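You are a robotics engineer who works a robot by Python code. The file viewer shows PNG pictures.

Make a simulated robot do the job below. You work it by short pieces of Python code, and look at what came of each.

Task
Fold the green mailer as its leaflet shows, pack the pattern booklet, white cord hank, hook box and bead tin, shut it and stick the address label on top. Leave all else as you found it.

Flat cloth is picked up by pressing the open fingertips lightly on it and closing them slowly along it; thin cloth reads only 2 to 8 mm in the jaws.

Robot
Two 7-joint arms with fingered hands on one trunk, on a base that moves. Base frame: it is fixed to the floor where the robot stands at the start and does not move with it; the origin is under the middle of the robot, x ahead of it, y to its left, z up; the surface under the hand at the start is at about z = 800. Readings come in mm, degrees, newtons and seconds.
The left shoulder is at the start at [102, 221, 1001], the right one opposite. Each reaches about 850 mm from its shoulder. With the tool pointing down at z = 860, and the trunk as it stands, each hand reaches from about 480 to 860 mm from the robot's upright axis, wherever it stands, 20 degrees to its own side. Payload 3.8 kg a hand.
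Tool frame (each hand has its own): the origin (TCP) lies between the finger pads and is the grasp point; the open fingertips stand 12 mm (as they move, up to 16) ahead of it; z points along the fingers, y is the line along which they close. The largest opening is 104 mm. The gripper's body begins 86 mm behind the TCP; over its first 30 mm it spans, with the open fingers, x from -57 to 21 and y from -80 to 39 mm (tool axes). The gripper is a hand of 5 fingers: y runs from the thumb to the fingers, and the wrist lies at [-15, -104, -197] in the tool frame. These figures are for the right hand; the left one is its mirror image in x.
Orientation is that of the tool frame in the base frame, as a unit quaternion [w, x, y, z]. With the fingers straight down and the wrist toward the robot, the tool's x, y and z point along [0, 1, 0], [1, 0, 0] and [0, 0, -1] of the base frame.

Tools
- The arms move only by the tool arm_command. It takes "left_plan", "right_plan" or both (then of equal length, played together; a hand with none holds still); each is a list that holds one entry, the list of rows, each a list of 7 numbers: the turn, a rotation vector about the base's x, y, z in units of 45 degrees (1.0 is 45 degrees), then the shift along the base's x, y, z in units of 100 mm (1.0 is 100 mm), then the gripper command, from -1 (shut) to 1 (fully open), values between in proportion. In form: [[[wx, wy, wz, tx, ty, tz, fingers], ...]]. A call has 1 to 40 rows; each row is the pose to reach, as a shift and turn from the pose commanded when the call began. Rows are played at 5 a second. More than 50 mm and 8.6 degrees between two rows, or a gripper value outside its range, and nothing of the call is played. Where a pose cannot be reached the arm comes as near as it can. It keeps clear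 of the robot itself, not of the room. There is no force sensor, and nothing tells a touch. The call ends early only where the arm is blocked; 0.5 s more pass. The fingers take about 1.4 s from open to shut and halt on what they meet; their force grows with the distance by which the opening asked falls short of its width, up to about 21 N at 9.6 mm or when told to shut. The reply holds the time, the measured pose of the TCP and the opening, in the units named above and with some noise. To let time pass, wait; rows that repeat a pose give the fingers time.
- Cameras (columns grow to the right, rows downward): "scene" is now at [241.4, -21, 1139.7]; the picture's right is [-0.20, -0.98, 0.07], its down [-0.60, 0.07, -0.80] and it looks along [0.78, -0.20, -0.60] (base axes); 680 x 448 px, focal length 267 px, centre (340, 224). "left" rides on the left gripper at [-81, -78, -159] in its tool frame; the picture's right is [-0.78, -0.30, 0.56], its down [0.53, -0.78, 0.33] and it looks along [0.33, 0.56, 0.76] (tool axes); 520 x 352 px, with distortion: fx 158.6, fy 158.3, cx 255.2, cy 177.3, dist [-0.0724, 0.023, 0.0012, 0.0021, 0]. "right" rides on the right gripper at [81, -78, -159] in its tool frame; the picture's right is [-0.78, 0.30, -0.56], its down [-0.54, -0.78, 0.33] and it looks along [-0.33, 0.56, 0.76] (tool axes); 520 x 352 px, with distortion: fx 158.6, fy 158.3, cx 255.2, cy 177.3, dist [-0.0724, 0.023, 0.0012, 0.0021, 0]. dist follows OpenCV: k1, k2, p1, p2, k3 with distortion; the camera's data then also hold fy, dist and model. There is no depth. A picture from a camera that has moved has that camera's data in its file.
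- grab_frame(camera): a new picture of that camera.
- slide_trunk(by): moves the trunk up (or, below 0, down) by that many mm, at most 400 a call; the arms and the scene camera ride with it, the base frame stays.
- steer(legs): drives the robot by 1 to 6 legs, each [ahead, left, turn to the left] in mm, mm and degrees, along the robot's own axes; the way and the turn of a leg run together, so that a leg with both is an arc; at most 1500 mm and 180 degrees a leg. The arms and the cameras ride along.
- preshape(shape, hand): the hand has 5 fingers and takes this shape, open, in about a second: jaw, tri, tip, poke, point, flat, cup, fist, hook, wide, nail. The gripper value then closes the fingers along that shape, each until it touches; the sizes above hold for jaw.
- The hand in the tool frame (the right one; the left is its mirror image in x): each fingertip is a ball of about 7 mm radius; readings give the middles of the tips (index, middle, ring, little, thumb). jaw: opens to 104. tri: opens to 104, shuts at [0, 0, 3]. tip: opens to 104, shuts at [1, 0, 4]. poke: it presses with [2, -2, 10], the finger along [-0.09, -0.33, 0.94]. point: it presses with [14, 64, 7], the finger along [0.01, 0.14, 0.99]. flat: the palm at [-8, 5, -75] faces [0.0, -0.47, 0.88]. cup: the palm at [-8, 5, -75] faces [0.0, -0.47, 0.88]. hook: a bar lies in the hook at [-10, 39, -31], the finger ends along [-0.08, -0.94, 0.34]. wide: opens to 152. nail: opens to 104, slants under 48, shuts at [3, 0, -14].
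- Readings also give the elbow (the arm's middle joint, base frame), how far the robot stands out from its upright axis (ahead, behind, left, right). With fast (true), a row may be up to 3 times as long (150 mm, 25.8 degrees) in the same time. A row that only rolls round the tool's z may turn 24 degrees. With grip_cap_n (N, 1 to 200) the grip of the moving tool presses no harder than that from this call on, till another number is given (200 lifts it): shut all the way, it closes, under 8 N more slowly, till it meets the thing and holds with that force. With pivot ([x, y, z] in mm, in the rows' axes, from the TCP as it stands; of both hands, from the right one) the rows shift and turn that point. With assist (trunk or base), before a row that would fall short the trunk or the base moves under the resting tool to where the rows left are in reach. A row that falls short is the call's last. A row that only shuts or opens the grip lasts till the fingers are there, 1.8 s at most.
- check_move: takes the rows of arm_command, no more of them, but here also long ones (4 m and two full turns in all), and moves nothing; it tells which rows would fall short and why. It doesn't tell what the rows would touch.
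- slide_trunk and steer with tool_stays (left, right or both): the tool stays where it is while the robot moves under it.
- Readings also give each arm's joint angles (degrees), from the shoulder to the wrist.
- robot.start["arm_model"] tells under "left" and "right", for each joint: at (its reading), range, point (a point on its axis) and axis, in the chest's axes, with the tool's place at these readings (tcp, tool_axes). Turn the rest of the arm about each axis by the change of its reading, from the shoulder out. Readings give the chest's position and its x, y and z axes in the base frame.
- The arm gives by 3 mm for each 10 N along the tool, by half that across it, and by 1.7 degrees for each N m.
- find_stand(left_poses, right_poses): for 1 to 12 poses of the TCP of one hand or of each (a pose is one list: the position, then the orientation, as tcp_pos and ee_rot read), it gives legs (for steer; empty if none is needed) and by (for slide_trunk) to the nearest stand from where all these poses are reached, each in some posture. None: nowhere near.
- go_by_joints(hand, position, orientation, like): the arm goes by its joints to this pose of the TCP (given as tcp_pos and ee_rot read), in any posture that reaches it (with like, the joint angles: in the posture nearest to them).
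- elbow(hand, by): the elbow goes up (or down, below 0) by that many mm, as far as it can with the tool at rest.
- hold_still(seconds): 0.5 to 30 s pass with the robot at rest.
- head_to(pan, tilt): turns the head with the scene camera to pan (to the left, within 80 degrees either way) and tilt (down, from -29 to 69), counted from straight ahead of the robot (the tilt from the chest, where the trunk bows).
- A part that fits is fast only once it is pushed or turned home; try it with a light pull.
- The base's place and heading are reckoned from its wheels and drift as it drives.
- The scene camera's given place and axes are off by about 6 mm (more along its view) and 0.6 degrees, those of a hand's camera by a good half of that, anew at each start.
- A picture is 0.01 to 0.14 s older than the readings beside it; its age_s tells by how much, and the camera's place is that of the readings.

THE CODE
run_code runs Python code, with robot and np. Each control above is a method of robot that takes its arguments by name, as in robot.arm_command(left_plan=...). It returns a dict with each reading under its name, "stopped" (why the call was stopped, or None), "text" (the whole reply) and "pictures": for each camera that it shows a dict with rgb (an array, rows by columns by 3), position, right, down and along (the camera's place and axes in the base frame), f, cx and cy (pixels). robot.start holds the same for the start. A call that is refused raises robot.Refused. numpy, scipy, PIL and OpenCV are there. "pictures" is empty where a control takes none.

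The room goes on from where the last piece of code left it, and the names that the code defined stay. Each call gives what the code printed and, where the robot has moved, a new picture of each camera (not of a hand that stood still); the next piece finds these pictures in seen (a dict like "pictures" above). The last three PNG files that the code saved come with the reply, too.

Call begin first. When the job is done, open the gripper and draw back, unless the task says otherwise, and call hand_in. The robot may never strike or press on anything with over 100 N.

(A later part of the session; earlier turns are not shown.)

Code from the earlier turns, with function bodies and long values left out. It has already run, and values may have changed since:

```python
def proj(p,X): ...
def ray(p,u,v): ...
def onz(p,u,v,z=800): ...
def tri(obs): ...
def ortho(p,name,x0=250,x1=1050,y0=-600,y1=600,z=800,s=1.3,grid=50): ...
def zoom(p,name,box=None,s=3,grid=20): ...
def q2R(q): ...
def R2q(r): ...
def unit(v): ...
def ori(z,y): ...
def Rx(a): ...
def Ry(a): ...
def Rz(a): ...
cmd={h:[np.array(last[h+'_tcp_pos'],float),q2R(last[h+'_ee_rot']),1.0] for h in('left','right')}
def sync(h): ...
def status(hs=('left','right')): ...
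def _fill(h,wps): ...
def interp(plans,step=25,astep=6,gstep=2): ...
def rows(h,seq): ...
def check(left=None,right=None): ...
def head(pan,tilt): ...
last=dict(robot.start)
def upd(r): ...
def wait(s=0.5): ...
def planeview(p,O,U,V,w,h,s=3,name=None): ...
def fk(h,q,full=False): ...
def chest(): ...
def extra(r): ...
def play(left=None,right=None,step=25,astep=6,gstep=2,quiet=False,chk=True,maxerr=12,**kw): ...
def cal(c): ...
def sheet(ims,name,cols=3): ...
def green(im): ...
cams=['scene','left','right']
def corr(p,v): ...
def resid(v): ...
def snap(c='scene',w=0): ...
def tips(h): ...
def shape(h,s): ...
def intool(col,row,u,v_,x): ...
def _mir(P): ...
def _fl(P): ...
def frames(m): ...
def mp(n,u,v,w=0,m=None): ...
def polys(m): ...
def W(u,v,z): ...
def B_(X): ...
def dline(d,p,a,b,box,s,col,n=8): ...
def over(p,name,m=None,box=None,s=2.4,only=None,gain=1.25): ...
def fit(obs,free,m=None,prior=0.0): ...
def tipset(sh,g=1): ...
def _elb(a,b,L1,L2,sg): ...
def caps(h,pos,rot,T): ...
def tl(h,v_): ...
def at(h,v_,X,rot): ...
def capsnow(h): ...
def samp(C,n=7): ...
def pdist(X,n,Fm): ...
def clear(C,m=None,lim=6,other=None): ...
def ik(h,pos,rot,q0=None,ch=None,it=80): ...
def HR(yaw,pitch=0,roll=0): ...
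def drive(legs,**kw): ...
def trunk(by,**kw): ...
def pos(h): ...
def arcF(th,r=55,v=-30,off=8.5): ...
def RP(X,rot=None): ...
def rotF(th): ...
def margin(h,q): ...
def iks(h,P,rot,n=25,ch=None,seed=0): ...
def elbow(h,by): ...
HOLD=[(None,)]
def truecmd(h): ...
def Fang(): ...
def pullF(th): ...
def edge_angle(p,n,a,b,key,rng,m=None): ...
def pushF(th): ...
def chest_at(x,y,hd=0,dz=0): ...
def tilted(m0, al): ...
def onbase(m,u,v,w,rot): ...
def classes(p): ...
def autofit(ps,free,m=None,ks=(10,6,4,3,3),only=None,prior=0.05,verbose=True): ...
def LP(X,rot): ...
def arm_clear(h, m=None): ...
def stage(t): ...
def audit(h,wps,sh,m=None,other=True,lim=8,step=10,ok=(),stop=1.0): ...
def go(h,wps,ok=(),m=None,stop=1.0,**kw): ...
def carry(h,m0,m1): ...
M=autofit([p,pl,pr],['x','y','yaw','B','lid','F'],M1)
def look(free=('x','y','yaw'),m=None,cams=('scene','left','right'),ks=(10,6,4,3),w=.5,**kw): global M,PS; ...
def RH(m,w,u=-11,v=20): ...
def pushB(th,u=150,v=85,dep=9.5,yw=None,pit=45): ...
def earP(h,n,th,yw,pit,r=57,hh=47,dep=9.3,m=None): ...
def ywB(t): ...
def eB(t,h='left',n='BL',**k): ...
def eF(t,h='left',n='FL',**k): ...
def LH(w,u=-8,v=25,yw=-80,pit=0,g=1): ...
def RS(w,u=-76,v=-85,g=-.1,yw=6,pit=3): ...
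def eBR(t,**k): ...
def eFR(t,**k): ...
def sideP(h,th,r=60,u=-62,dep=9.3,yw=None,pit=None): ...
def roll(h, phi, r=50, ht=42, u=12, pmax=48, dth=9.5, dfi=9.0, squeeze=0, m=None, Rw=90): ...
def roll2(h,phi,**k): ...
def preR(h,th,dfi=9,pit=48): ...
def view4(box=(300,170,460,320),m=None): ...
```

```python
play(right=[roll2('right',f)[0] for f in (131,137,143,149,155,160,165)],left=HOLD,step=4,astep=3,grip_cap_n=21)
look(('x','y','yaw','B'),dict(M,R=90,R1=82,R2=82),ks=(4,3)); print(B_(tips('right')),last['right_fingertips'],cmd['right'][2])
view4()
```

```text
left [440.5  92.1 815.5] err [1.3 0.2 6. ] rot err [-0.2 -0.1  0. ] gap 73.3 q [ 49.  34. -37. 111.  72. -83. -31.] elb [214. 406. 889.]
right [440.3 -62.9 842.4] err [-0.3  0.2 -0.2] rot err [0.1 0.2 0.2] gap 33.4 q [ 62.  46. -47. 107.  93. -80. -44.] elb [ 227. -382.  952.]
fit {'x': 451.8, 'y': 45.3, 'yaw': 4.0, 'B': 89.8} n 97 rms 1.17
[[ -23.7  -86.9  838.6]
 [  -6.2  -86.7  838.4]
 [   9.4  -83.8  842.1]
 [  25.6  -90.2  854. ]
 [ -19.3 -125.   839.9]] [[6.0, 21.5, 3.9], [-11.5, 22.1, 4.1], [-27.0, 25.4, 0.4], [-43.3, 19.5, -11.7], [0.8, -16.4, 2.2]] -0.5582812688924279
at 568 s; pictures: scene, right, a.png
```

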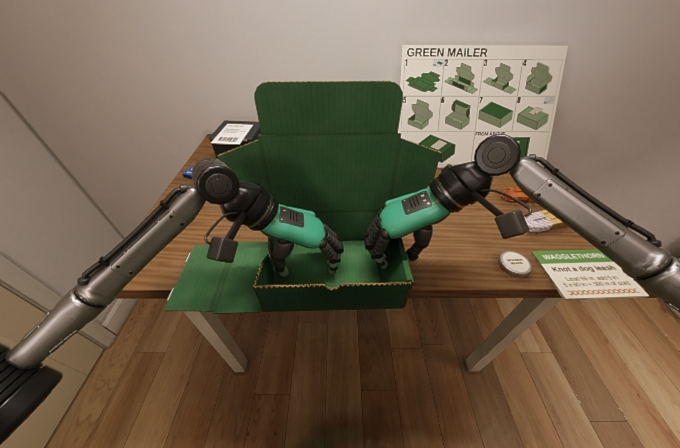

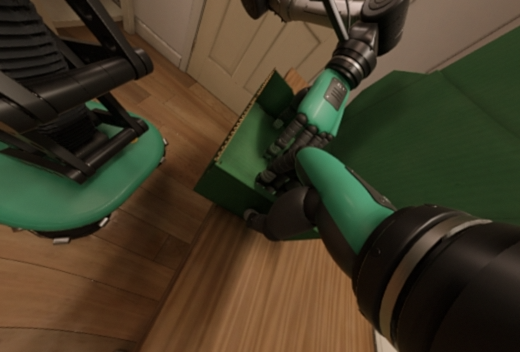

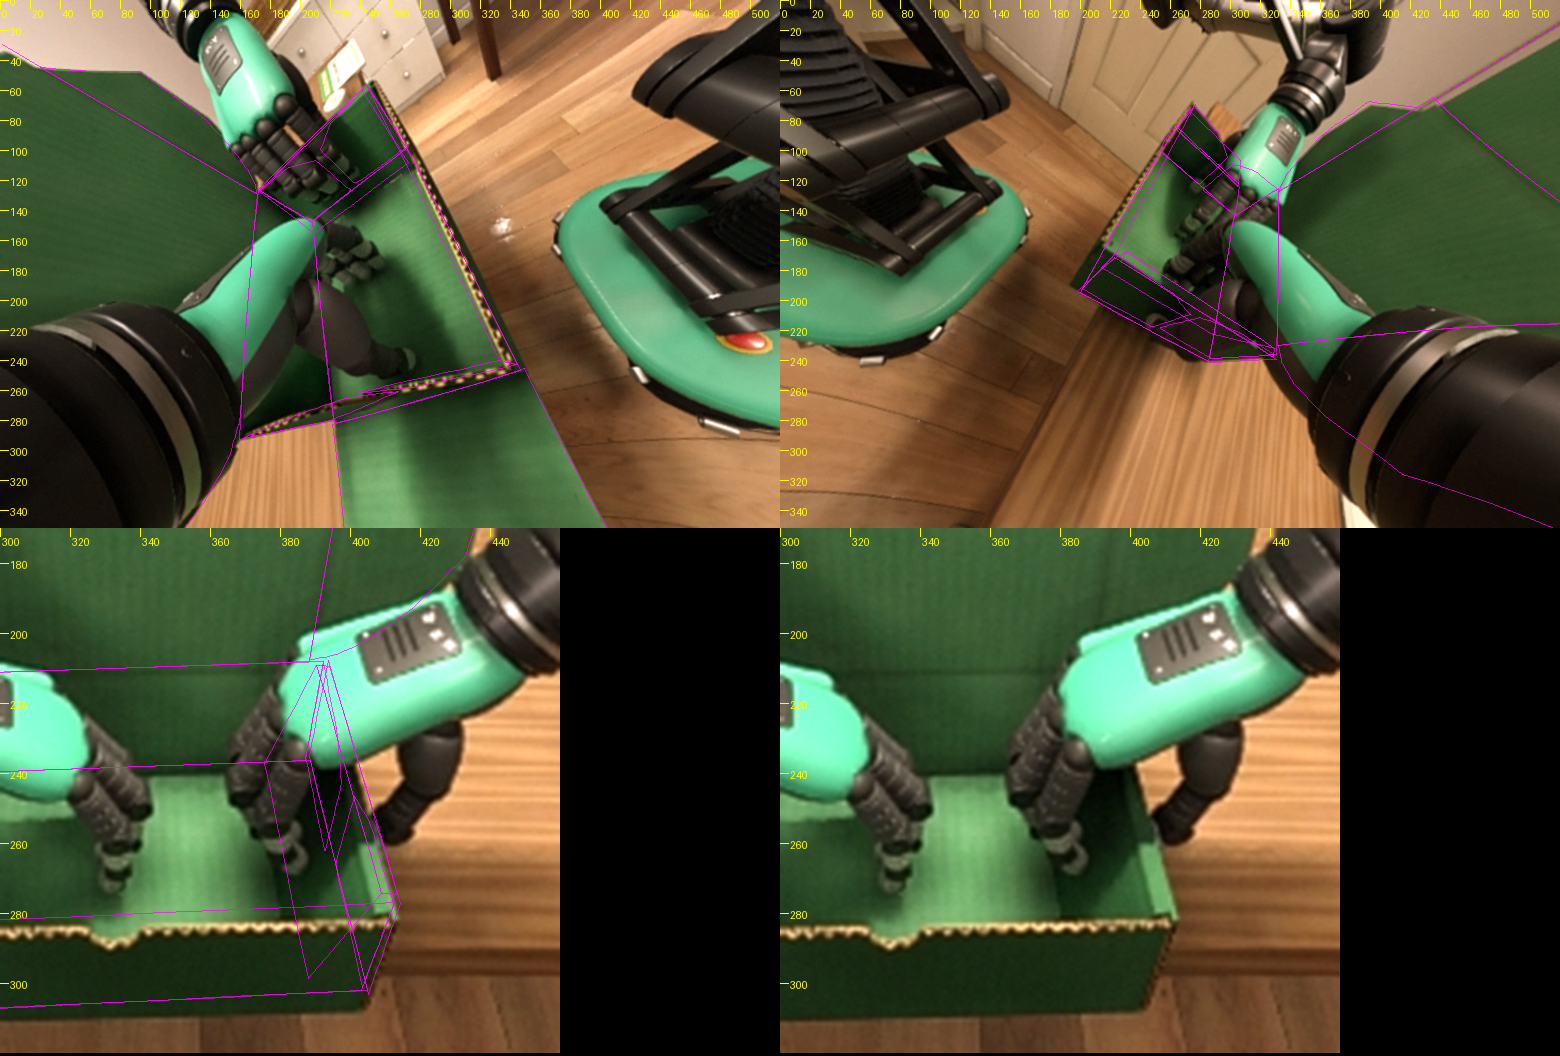

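```python
M.update(x=445.4,y=46.8,yaw=2.6,B=87.2)
play(right=[roll2('right',f)[0] for f in (170,175,180)],left=HOLD,step=3,astep=3); wait(1)
print(B_(tips('right')),last['right_finger_gap'])
play(right=[(None,None,-1),(None,),(None,)],left=HOLD); wait(1)
print(B_(tips('right')),last['right_finger_gap'])
M.update(R=90,R1=90,R2=90)
PS={c:snap(c) for c in cams}; view4()
```

```text
left [440.4  92.3 815.5] err [1.2 0.4 6. ] rot err [-0.2 -0.1  0. ] gap 73.4 q [ 49.  34. -37. 111.  72. -83. -31.] elb [214. 406. 889.]
right [440.7 -65.8 841.3] err [0.1 2.6 1. ] rot err [0.3 0.1 0.3] gap 23.6 q [ 63.  46. -48. 107.  91. -82. -43.] elb [ 230. -379.  953.]
[[ -14.   -95.8  838. ]
 [   0.8  -93.6  838.4]
 [  18.3  -95.3  842. ]
 [  34.9  -95.7  854.3]
 [  -9.1 -126.5  840.5]] 21.6
left [440.4  92.1 815.5] err [1.2 0.2 6. ] rot err [-0.3 -0.1  0. ] gap 73.2 q [ 49.  34. -37. 111.  72. -83. -31.] elb [214. 406. 889.]
right [442.4 -67.2 843. ] err [1.8 1.2 2.7] rot err [0.3 0.1 0.3] gap 21.6 q [ 63.  46. -48. 107.  91. -82. -43.] elb [ 230. -378.  955.]
[[ -14.   -95.8  838. ]
 [   0.8  -93.6  838.4]
 [  18.3  -95.3  842. ]
 [  34.9  -95.7  854.3]
 [  -9.1 -126.5  840.5]] 21.6
at 572 s; pictures: scene, right, a.png
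```

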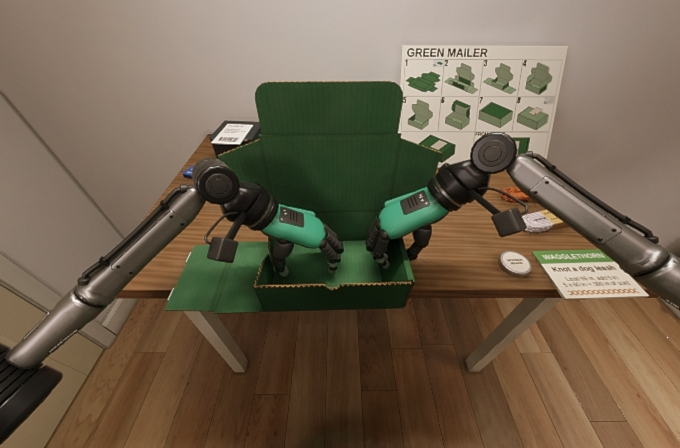

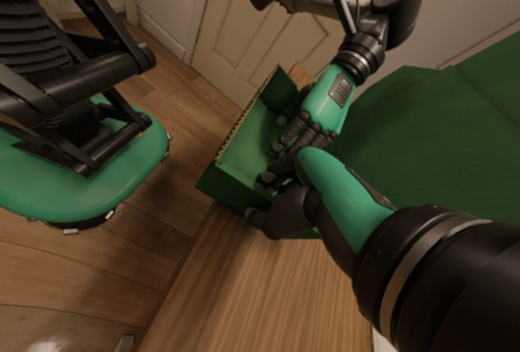

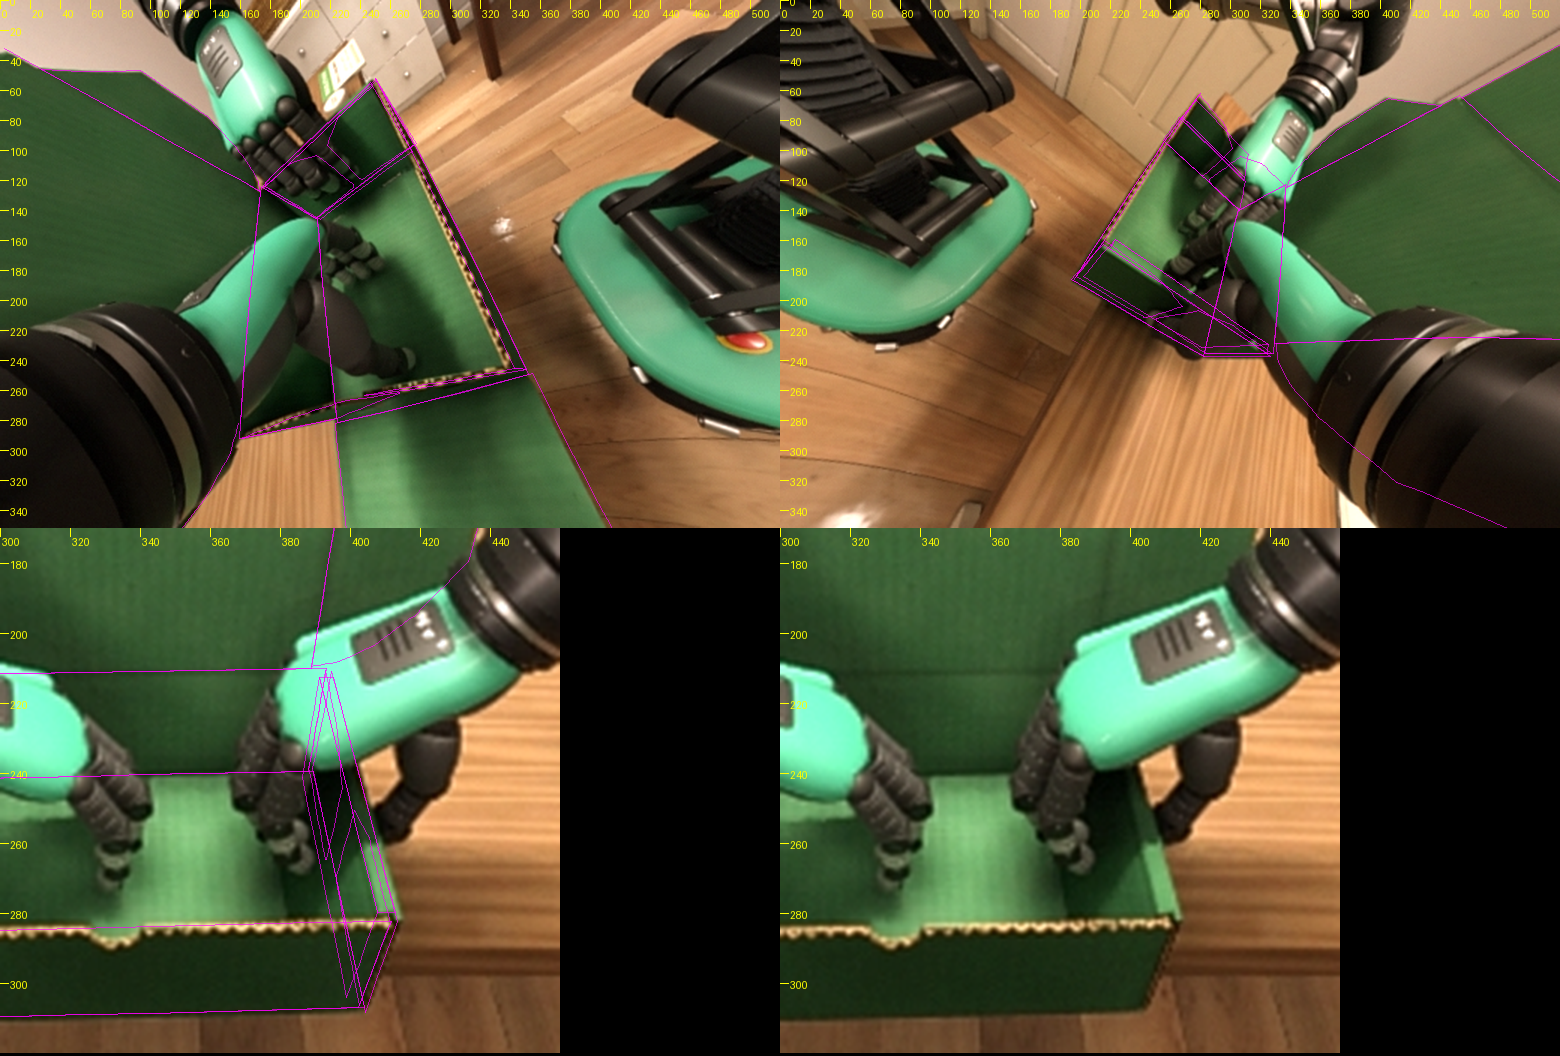

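```python
a0=cmd['right'][0].copy(); inw=Rz(M['yaw']).apply([0,1,0])
play(right=[(a0+inw*4,None,-.48),(None,),(None,)],left=HOLD); wait(1); print(B_(tips('right')),last['right_finger_gap'])
pA=snap()
play(right=[(a0+inw*5+[0,0,-19],None,-.48)],left=HOLD,step=3); wait(.5); print(B_(tips('right')),last['right_finger_gap'])
play(right=[(None,None,-1),(a0+inw*2+[0,0,-19],),(a0+[0,0,-19],),(None,),(None,)],left=HOLD,grip_cap_n=200); wait(1.5)
print(B_(tips('right')),last['right_finger_gap'])
PS={c:snap(c) for c in cams}; view4()
```

```text
left [440.5  91.9 815.4] err [1.3 0.  5.9] rot err [-0.3 -0.1  0. ] gap 73.2 q [ 49.  34. -37. 111.  72. -83. -31.] elb [216. 406. 887.]
right [440.7 -64.7 839.5] err [ 0.3 -0.3 -0.8] rot err [-0.1  0.2  0.3] gap 28.4 q [ 63.  45. -48. 107.  91. -82. -42.] elb [ 232. -379.  955.]
[[ -14.9  -90.1  835.9]
 [   0.8  -88.3  834.1]
 [  17.1  -91.2  838.2]
 [  33.1  -90.7  850.7]
 [ -10.7 -127.6  837.9]] 28.5
left [440.3  92.1 815.5] err [1.1 0.2 6. ] rot err [-0.3 -0.1  0. ] gap 73.2 q [ 49.  34. -37. 111.  72. -83. -31.] elb [213. 406. 890.]
right [442.5 -61.4 823.6] err [2.1 2.  2.3] rot err [ 0.3 -0.1  0.4] gap 29.1 q [ 61.  45. -49. 107.  89. -80. -44.] elb [ 230. -378.  952.]
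[[ -14.4  -86.   818.3]
 [   2.   -85.8  818.3]
 [  19.1  -87.   823. ]
 [  34.3  -88.2  835.1]
 [  -7.4 -127.3  822.1]] 29.2
left [440.4  92.1 815.5] err [1.2 0.2 6. ] rot err [-0.3 -0.1  0. ] gap 73.2 q [ 49.  34. -37. 111.  72. -83. -31.] elb [213. 406. 890.]
right [442.7 -65.5 823.1] err [2.1 2.9 1.8] rot err [0.4 0.1 0.4] gap 23.0 q [ 61.  46. -48. 107.  90. -80. -44.] elb [ 227. -378.  953.]
[[ -14.7  -97.5  818. ]
 [   3.2  -95.9  818.9]
 [  20.   -97.7  822.9]
 [  33.9  -96.1  833.9]
 [  -7.9 -125.3  821.8]] 19.8
at 580 s; pictures: scene, right, a.png
```

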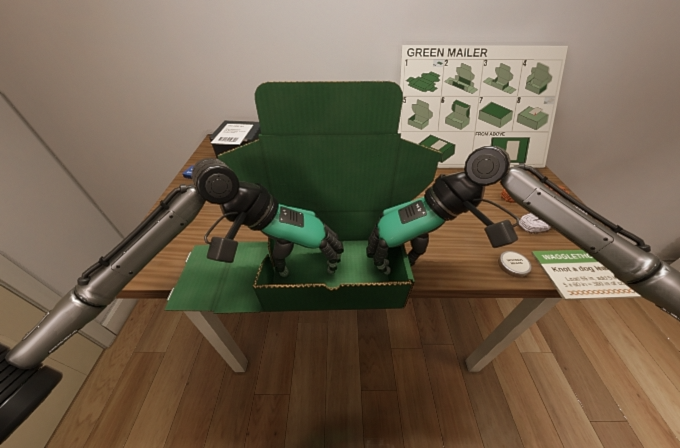

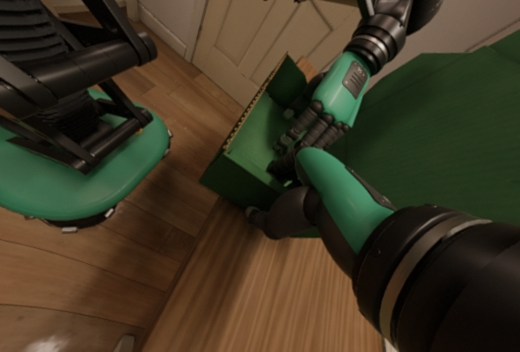

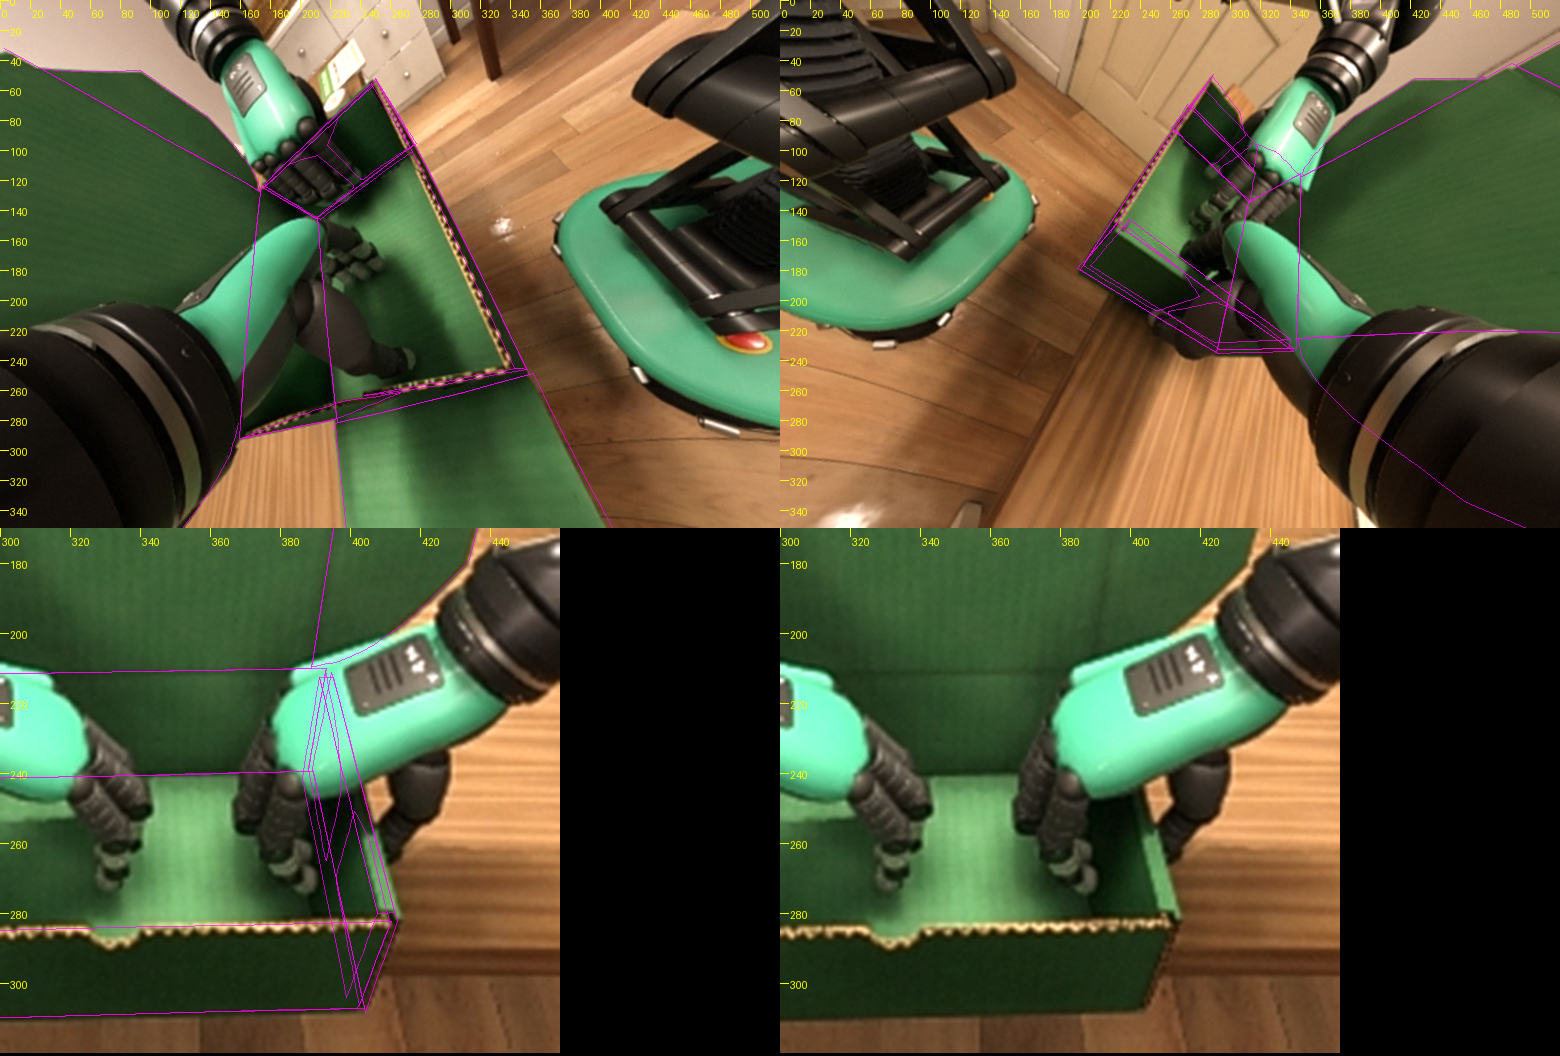

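```python
c=cmd['right'][0].copy()
for d in (1.5,3):
    play(right=[(c-inw*d,),(None,)],left=HOLD,quiet=True); wait(.7); print(d,B_(pos('right')),pos('right')-cmd['right'][0],B_(tips('right'))[:,1],last['right_finger_gap'])
pA=snap()
play(right=[(c+inw*2,None,-.6),(None,),(c+inw*6,None,-.35),(None,),(None,)],left=HOLD,quiet=True); wait(1); print(B_(tips('right'))[:,1],last['right_finger_gap'])
PS={c_:snap(c_) for c_ in cams}
bx=(350,220,430,310)
sheet([over(pA,None,0,bx,8,gain=2),over(PS['scene'],None,0,bx,8,gain=2),over(PS['left'],None,0,(180,50,290,150),5.8,gain=2.2),over(PS['left'],None,None,(180,50,290,150),5.8,gain=2.2)],'a.png',2)
```

```text
1.5 [  -7.3 -115.7  822.2] [2.7 0.8 0.9] [-100.4 -100.8 -100.9 -101.2 -124.9] 18.3
3 [  -8.1 -118.9  821.7] [ 1.9 -0.9  0.4] [-107.2 -105.9 -105.4 -106.7 -126.3] 13.5
[ -86.5  -87.2  -84.9  -82.2 -134.8] 33.6
at 585 s; pictures: scene, right, a.png
```

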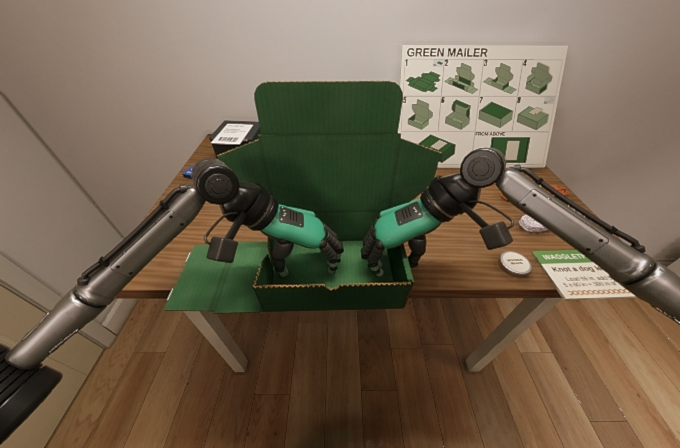

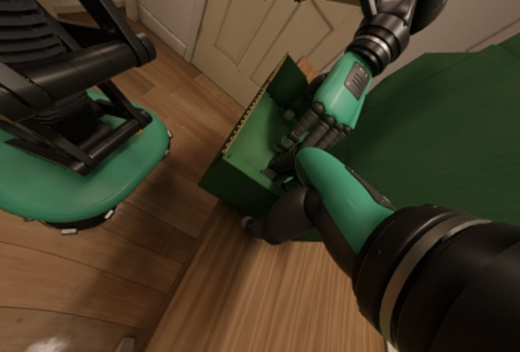

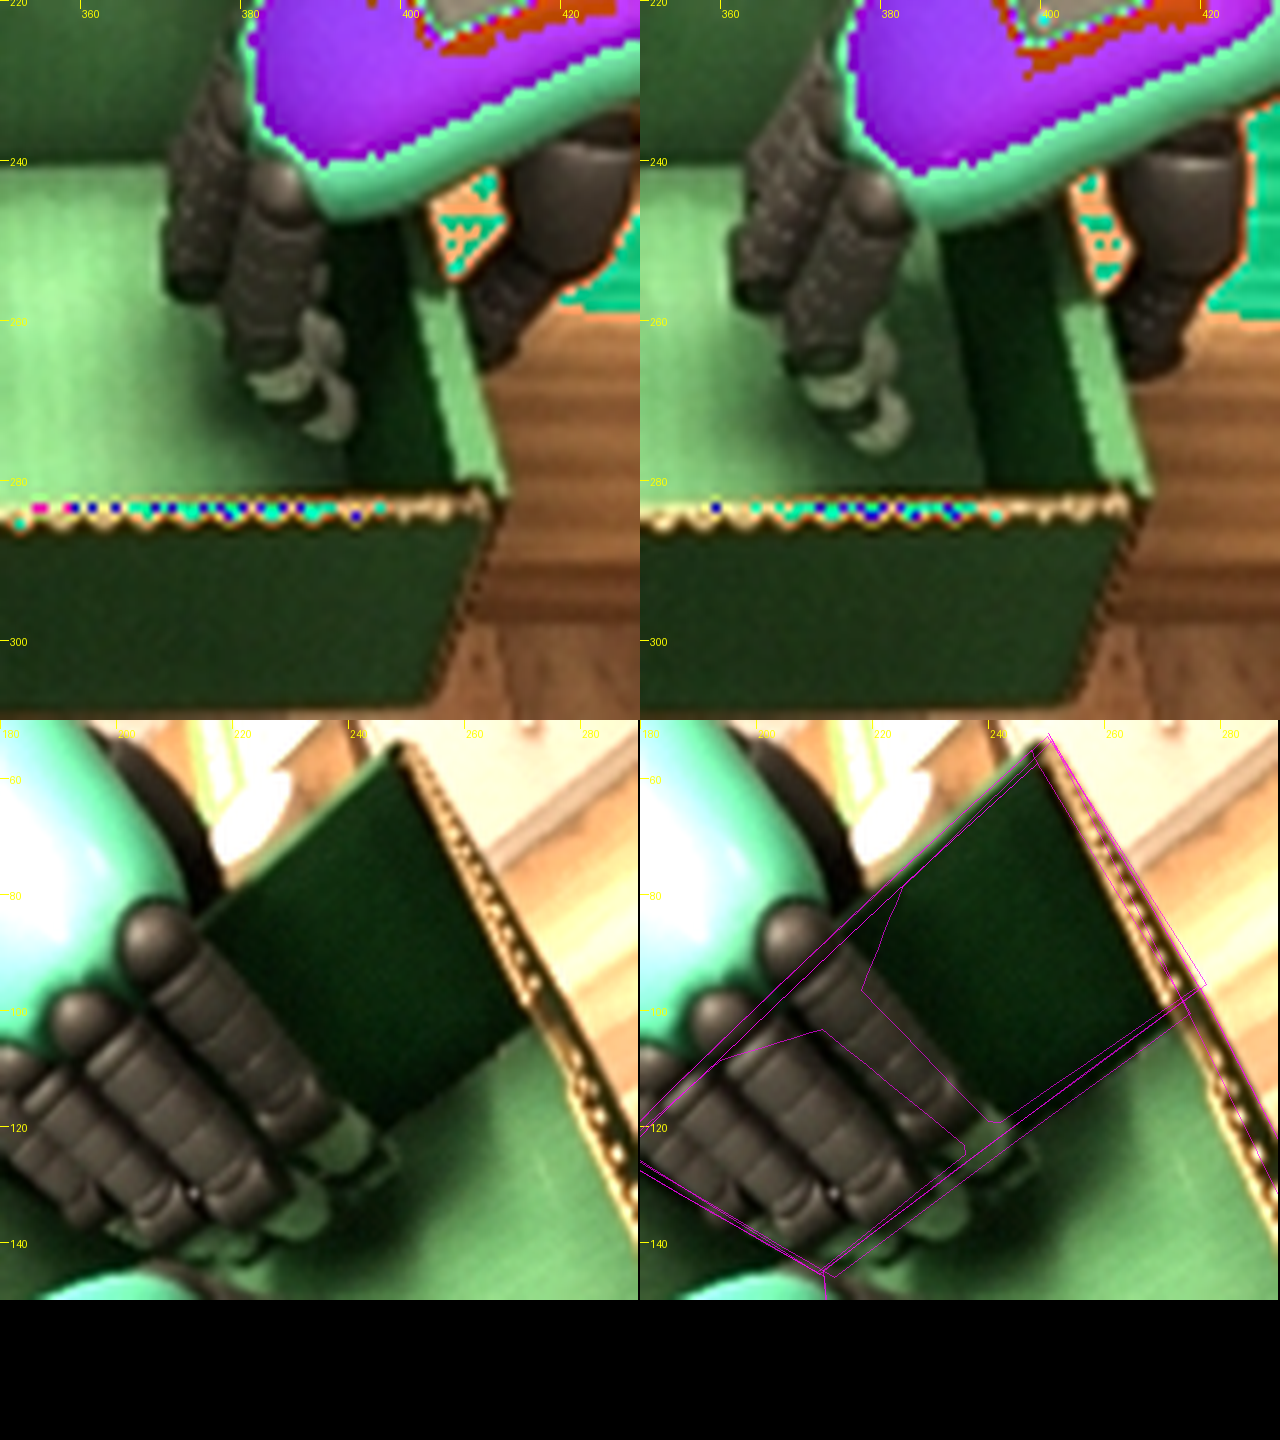

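```python
def RH2(w,u=-4,v=-44,yw=84,g=.4): return (*onbase(M,u,v,w,HR(yw,0)),g)
go('left',[(cmd['left'][0]+[0,0,18],),(cmd['left'][0]+[0,0,125],),(W(-30,220,940),HR(-70,15))],ok=('base','table'))
c=cmd['right'][0]
go('right',[(c+[0,0,95],),RH2(118)],stop=0); wait(1)
shape('left','point')
look(('x','y','yaw'),ks=(4,3))
go('right',[RH2(22)]); play(right=[RH2(14),RH2(8)],step=4); print(B_(tips('right')))
look(('x','y','yaw'),ks=(4,3))
print('F',[edge_angle(PS[c],'F',(-155.8,-100),(-155.8,100),'F',np.arange(75,100,.5)) for c in PS])
view4(box=(240,170,440,320))
```

```text
audit left 31 {'base': (('thumb2', 4.7), 0), 'FL': (('thumb1', 5.9), 0), 'table': (('thumb2', 7.0), 0)}
left [405.2 266.4 940.8] err [-0.3  1.2  0.8] rot err [-0.2  0.1  0.1] gap 75.1 q [ 24.  51.  12. 121. 100. -89. -36.] elb [112. 488. 910.]
audit right 17 {'FR': (('thumb2', 7.1), 0), 'R': (('thumb2', 5.3), 0), 'R1': (('thumb2', 5.6), 5)}
right [445.4   2.9 914.9] err [ 2.   0.2 -4.6] rot err [ 0. -0. -0.] gap 72.8 q [ 73.  36. -49. 108.  88. -84. -25.] elb [ 275. -337.  973.]
left point 0.1 [[-14.6, 69.2, -2.8], [9.3, -7.0, -54.7], [25.6, -10.6, -58.1], [38.0, -10.7, -62.6], [-15.6, 39.1, -24.2]]
fit {'x': 446.9, 'y': 46.7, 'yaw': 2.9} n 197 rms 0.95
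audit right 10 {}
right [448.2   1.8 823.7] err [ 3.1 -0.8  0.2] rot err [-0.1  0.1  0.2] gap 72.8 q [ 63.  38. -53. 106.  82. -76. -32.] elb [ 251. -344.  937.]
right [446.8   3.4 814.2] err [1.7 0.8 4.7] rot err [ 0.1 -0.3  0.2] gap 72.9 q [ 63.  38. -54. 106.  82. -74. -33.] elb [ 247. -344.  937.]
[[ -3.1   1.5 810.4]
 [ 12.7  -1.8 812. ]
 [ 30.1  -1.6 814.3]
 [ 43.7  -1.4 828.2]
 [ -6.1 -88.1 811.8]]
fit {'x': 445.0, 'y': 45.9, 'yaw': 2.4} n 151 rms 1.04
F [87.5, 88.5, 88.0]
at 597 s; pictures: scene, right, left, a.png
```

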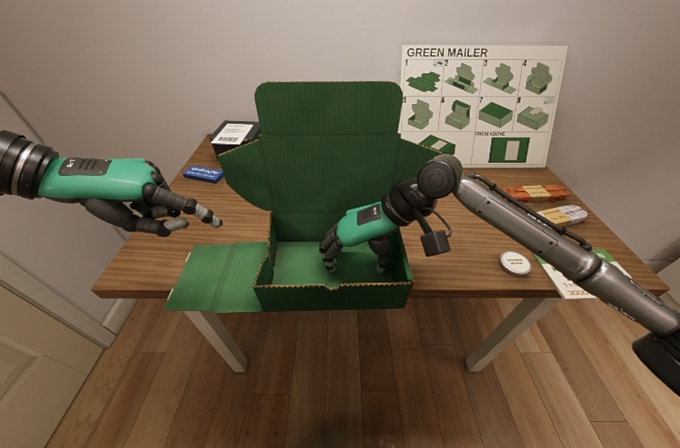

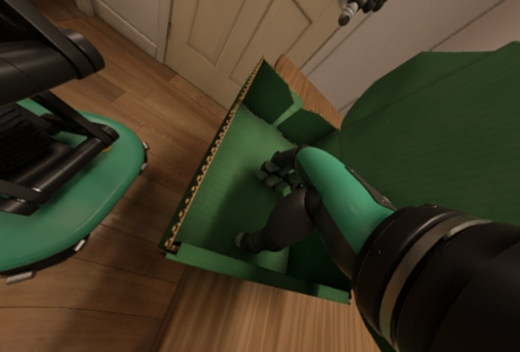

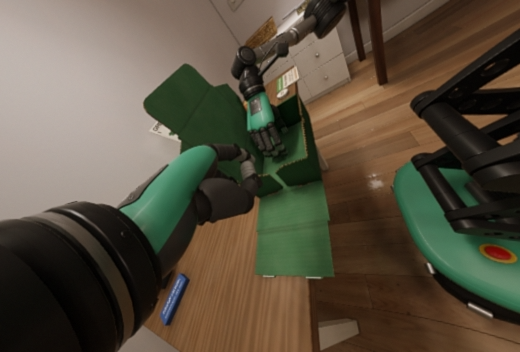

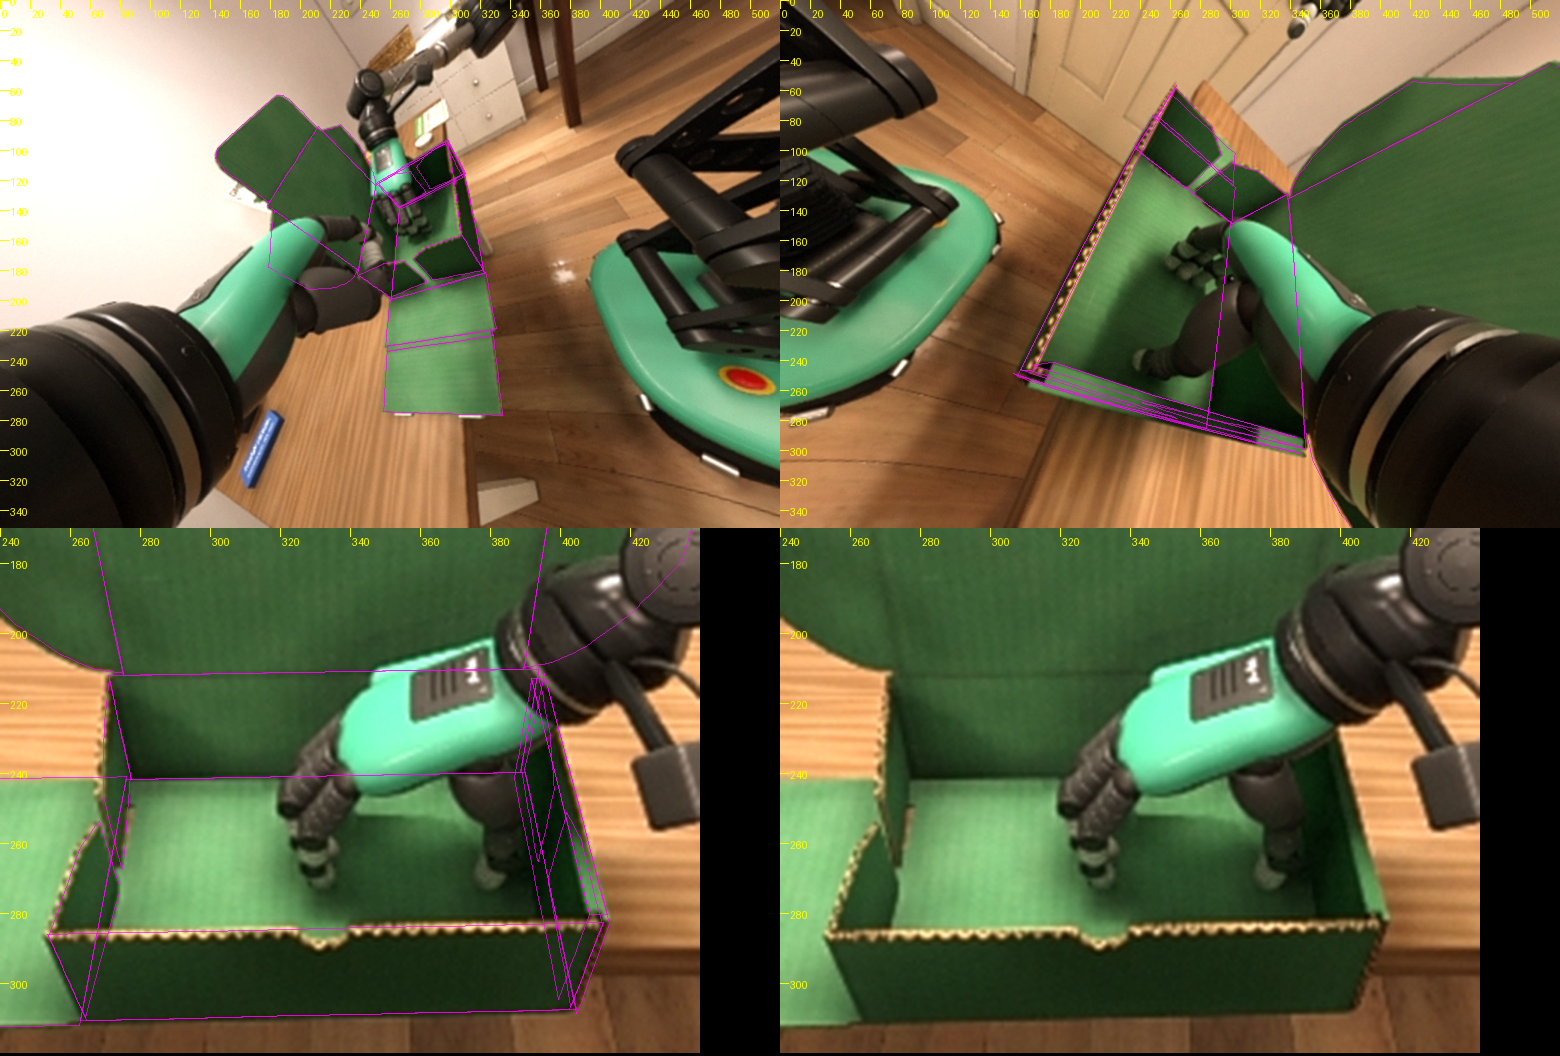

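```python
M.update(x=445.3,y=46.3,yaw=2.6)
for th in (0,15,30): print(th,clear(caps('left',*sideP('left',th),tipset('point')),dict(M,L=th),lim=12))
a=sideP('left',0,dep=26); b=sideP('left',0,u=-105,dep=26); c=sideP('left',0,u=-105,dep=-50,pit=50,yw=55)
go('left',[c,b,a],step=18)
play(left=[sideP('left',t) for t in range(0,81,5)],right=HOLD,step=6,astep=3)
look(('L',),dict(M,L=80),ks=(6,4,3)); i1=over(PS['left'],None,s=1.5); i2=over(PS['right'],None,s=1.5)
play(left=[sideP('left',t) for t in (85,89,91,91,80,70,60,50,45)],right=HOLD,step=4,astep=3)
look(('x','y','yaw','L'),dict(M,L=57),ks=(6,4,3)); sheet([i1,i2,over(PS['left'],None,s=1.5),over(PS['right'],None,s=1.5)],'a.png',2)
```

```text
0 {'L': ('index2', -3.5), 'L1': ('index2', 1.1), 'L2': ('index2', 6.1)}
15 {'L': ('index2', -1.7), 'L1': ('index2', 1.0), 'L2': ('index2', 4.7)}
30 {'L': ('index2', 1.2), 'L1': ('index2', 2.5), 'L2': ('index2', 5.3)}
audit left 31 {}
left [359.6 249.  717.5] err [ 1.9  1.2 -0.5] rot err [ 0.3 -0.  -0.2] gap 0.1 q [ -28.    5.   16.  110.  135.  -52. -124.] elb [-117.  289.  841.]
left [362.4 228.6 812.1] err [ 0.4  0.7 -3.2] rot err [0.1 0.1 0.3] gap 0.1 q [-32.  48.  21. 129. 126. -40. -83.] elb [-65. 478. 924.]
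right [446.7   4.4 814.3] err [1.6 1.8 4.8] rot err [ 0.3 -0.2  0.2] gap 71.9 q [ 63.  38. -54. 106.  82. -74. -33.] elb [ 246. -347.  933.]
fit {'L': 79.6} n 91 rms 1.28
left [356.  247.4 784.5] err [-0.5  0.9 -1.4] rot err [ 0.2 -0.1 -0.1] gap 0.1 q [ -34.   26.   20.  126.  130.  -42. -101.] elb [-123.  392.  883.]
right [446.7   4.4 814.3] err [1.6 1.8 4.8] rot err [ 0.3 -0.2  0.2] gap 72.0 q [ 63.  38. -54. 106.  82. -74. -33.] elb [ 248. -345.  936.]
fit {'x': 445.1, 'y': 47.6, 'yaw': 3.1, 'L': 54.3} n 121 rms 1.03
at 611 s; pictures: scene, left, a.png
```

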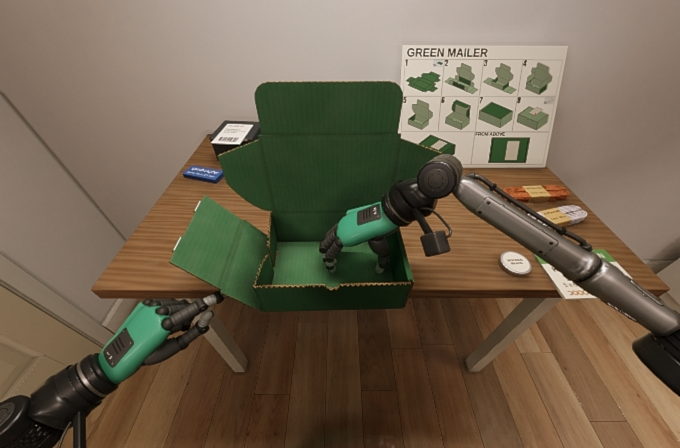

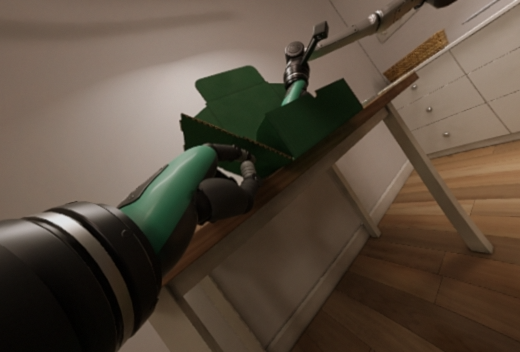

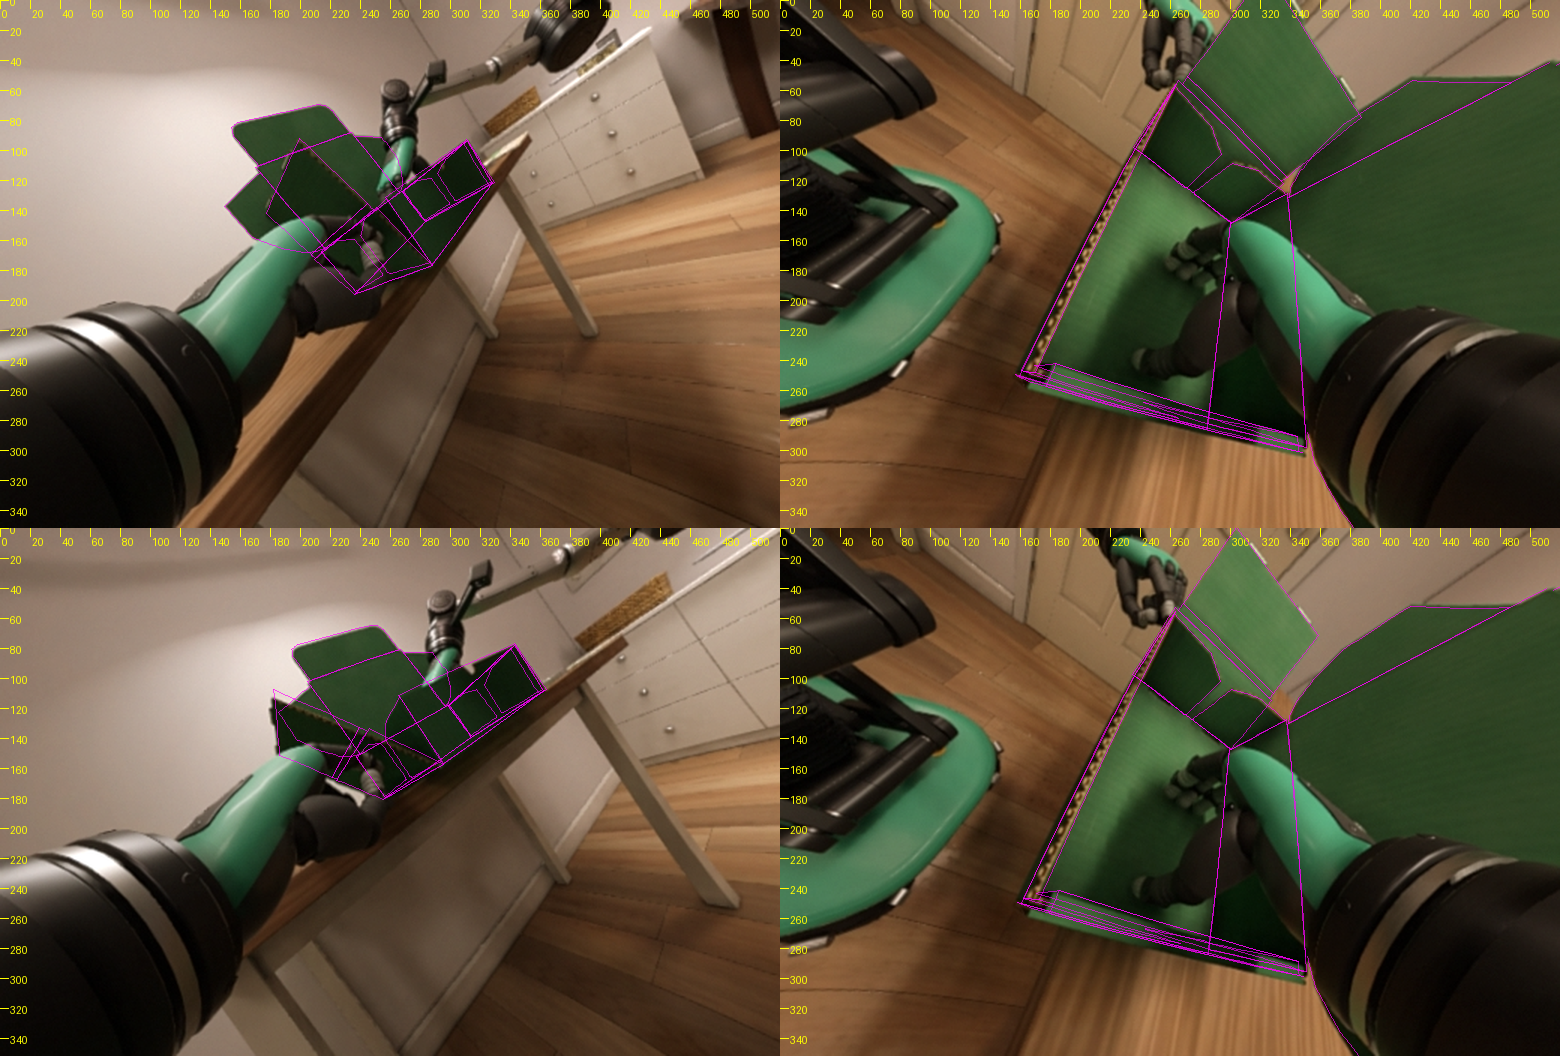

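```python
M.update(x=445.3,y=46.6,yaw=2.7,L=52)
go('left',[(cmd['left'][0]+[-30,30,10],),(W(-90,300,900),HR(-70,40))],step=18,stop=-2)
shape('left','jaw')
go('left',[preR('left',48,dfi=32,pit=40),preR('left',51,dfi=13,pit=45)],step=15)
play(left=[preR('left',t) for t in (55,60,66,72,78,84,90)]+[roll2('left',f)[0] for f in (10,20,30,40,50,60)],right=HOLD,step=6,astep=3)
M.update(L=90,L1=30,L2=30); wait(.5); PS={c:snap(c) for c in cams}; view4(box=(200,170,360,320))
```

```text
audit left 18 {}
left [342.9 343.8 899. ] err [ 1.6  1.8 -1. ] rot err [ 0.1 -0.2 -0.1] gap 0.1 q [-35.  58.  47. 115. 144. -72. -81.] elb [-39. 516. 972.]
left jaw 93.5 [[-5.9, 57.8, 2.7], [10.4, 50.0, 5.1], [29.8, 53.5, 1.9], [44.5, 46.3, -14.1], [-0.2, -55.6, 2.6]]
audit left 13 {'L2': (('middle2', 1.8), 12)}
left [421.9 299.2 872. ] err [-1.5  0.1 -0.4] rot err [ 0.2 -0.  -0.3] gap 79.0 q [ 21.  59.  -6.  90. 141. -85. -86.] elb [101. 505. 932.]
left [428.9 152.6 888.2] err [-1.5  1.4 -0.9] rot err [-0.2 -0.2  0. ] gap 77.6 q [ 27.  50. -17. 105. 132. -66. -76.] elb [126. 473. 898.]
right [446.6   4.4 814.3] err [1.5 1.8 4.8] rot err [ 0.3 -0.2  0.2] gap 72.0 q [ 63.  38. -54. 106.  82. -74. -33.] elb [ 248. -347.  937.]
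at 625 s; pictures: scene, left, a.png
```

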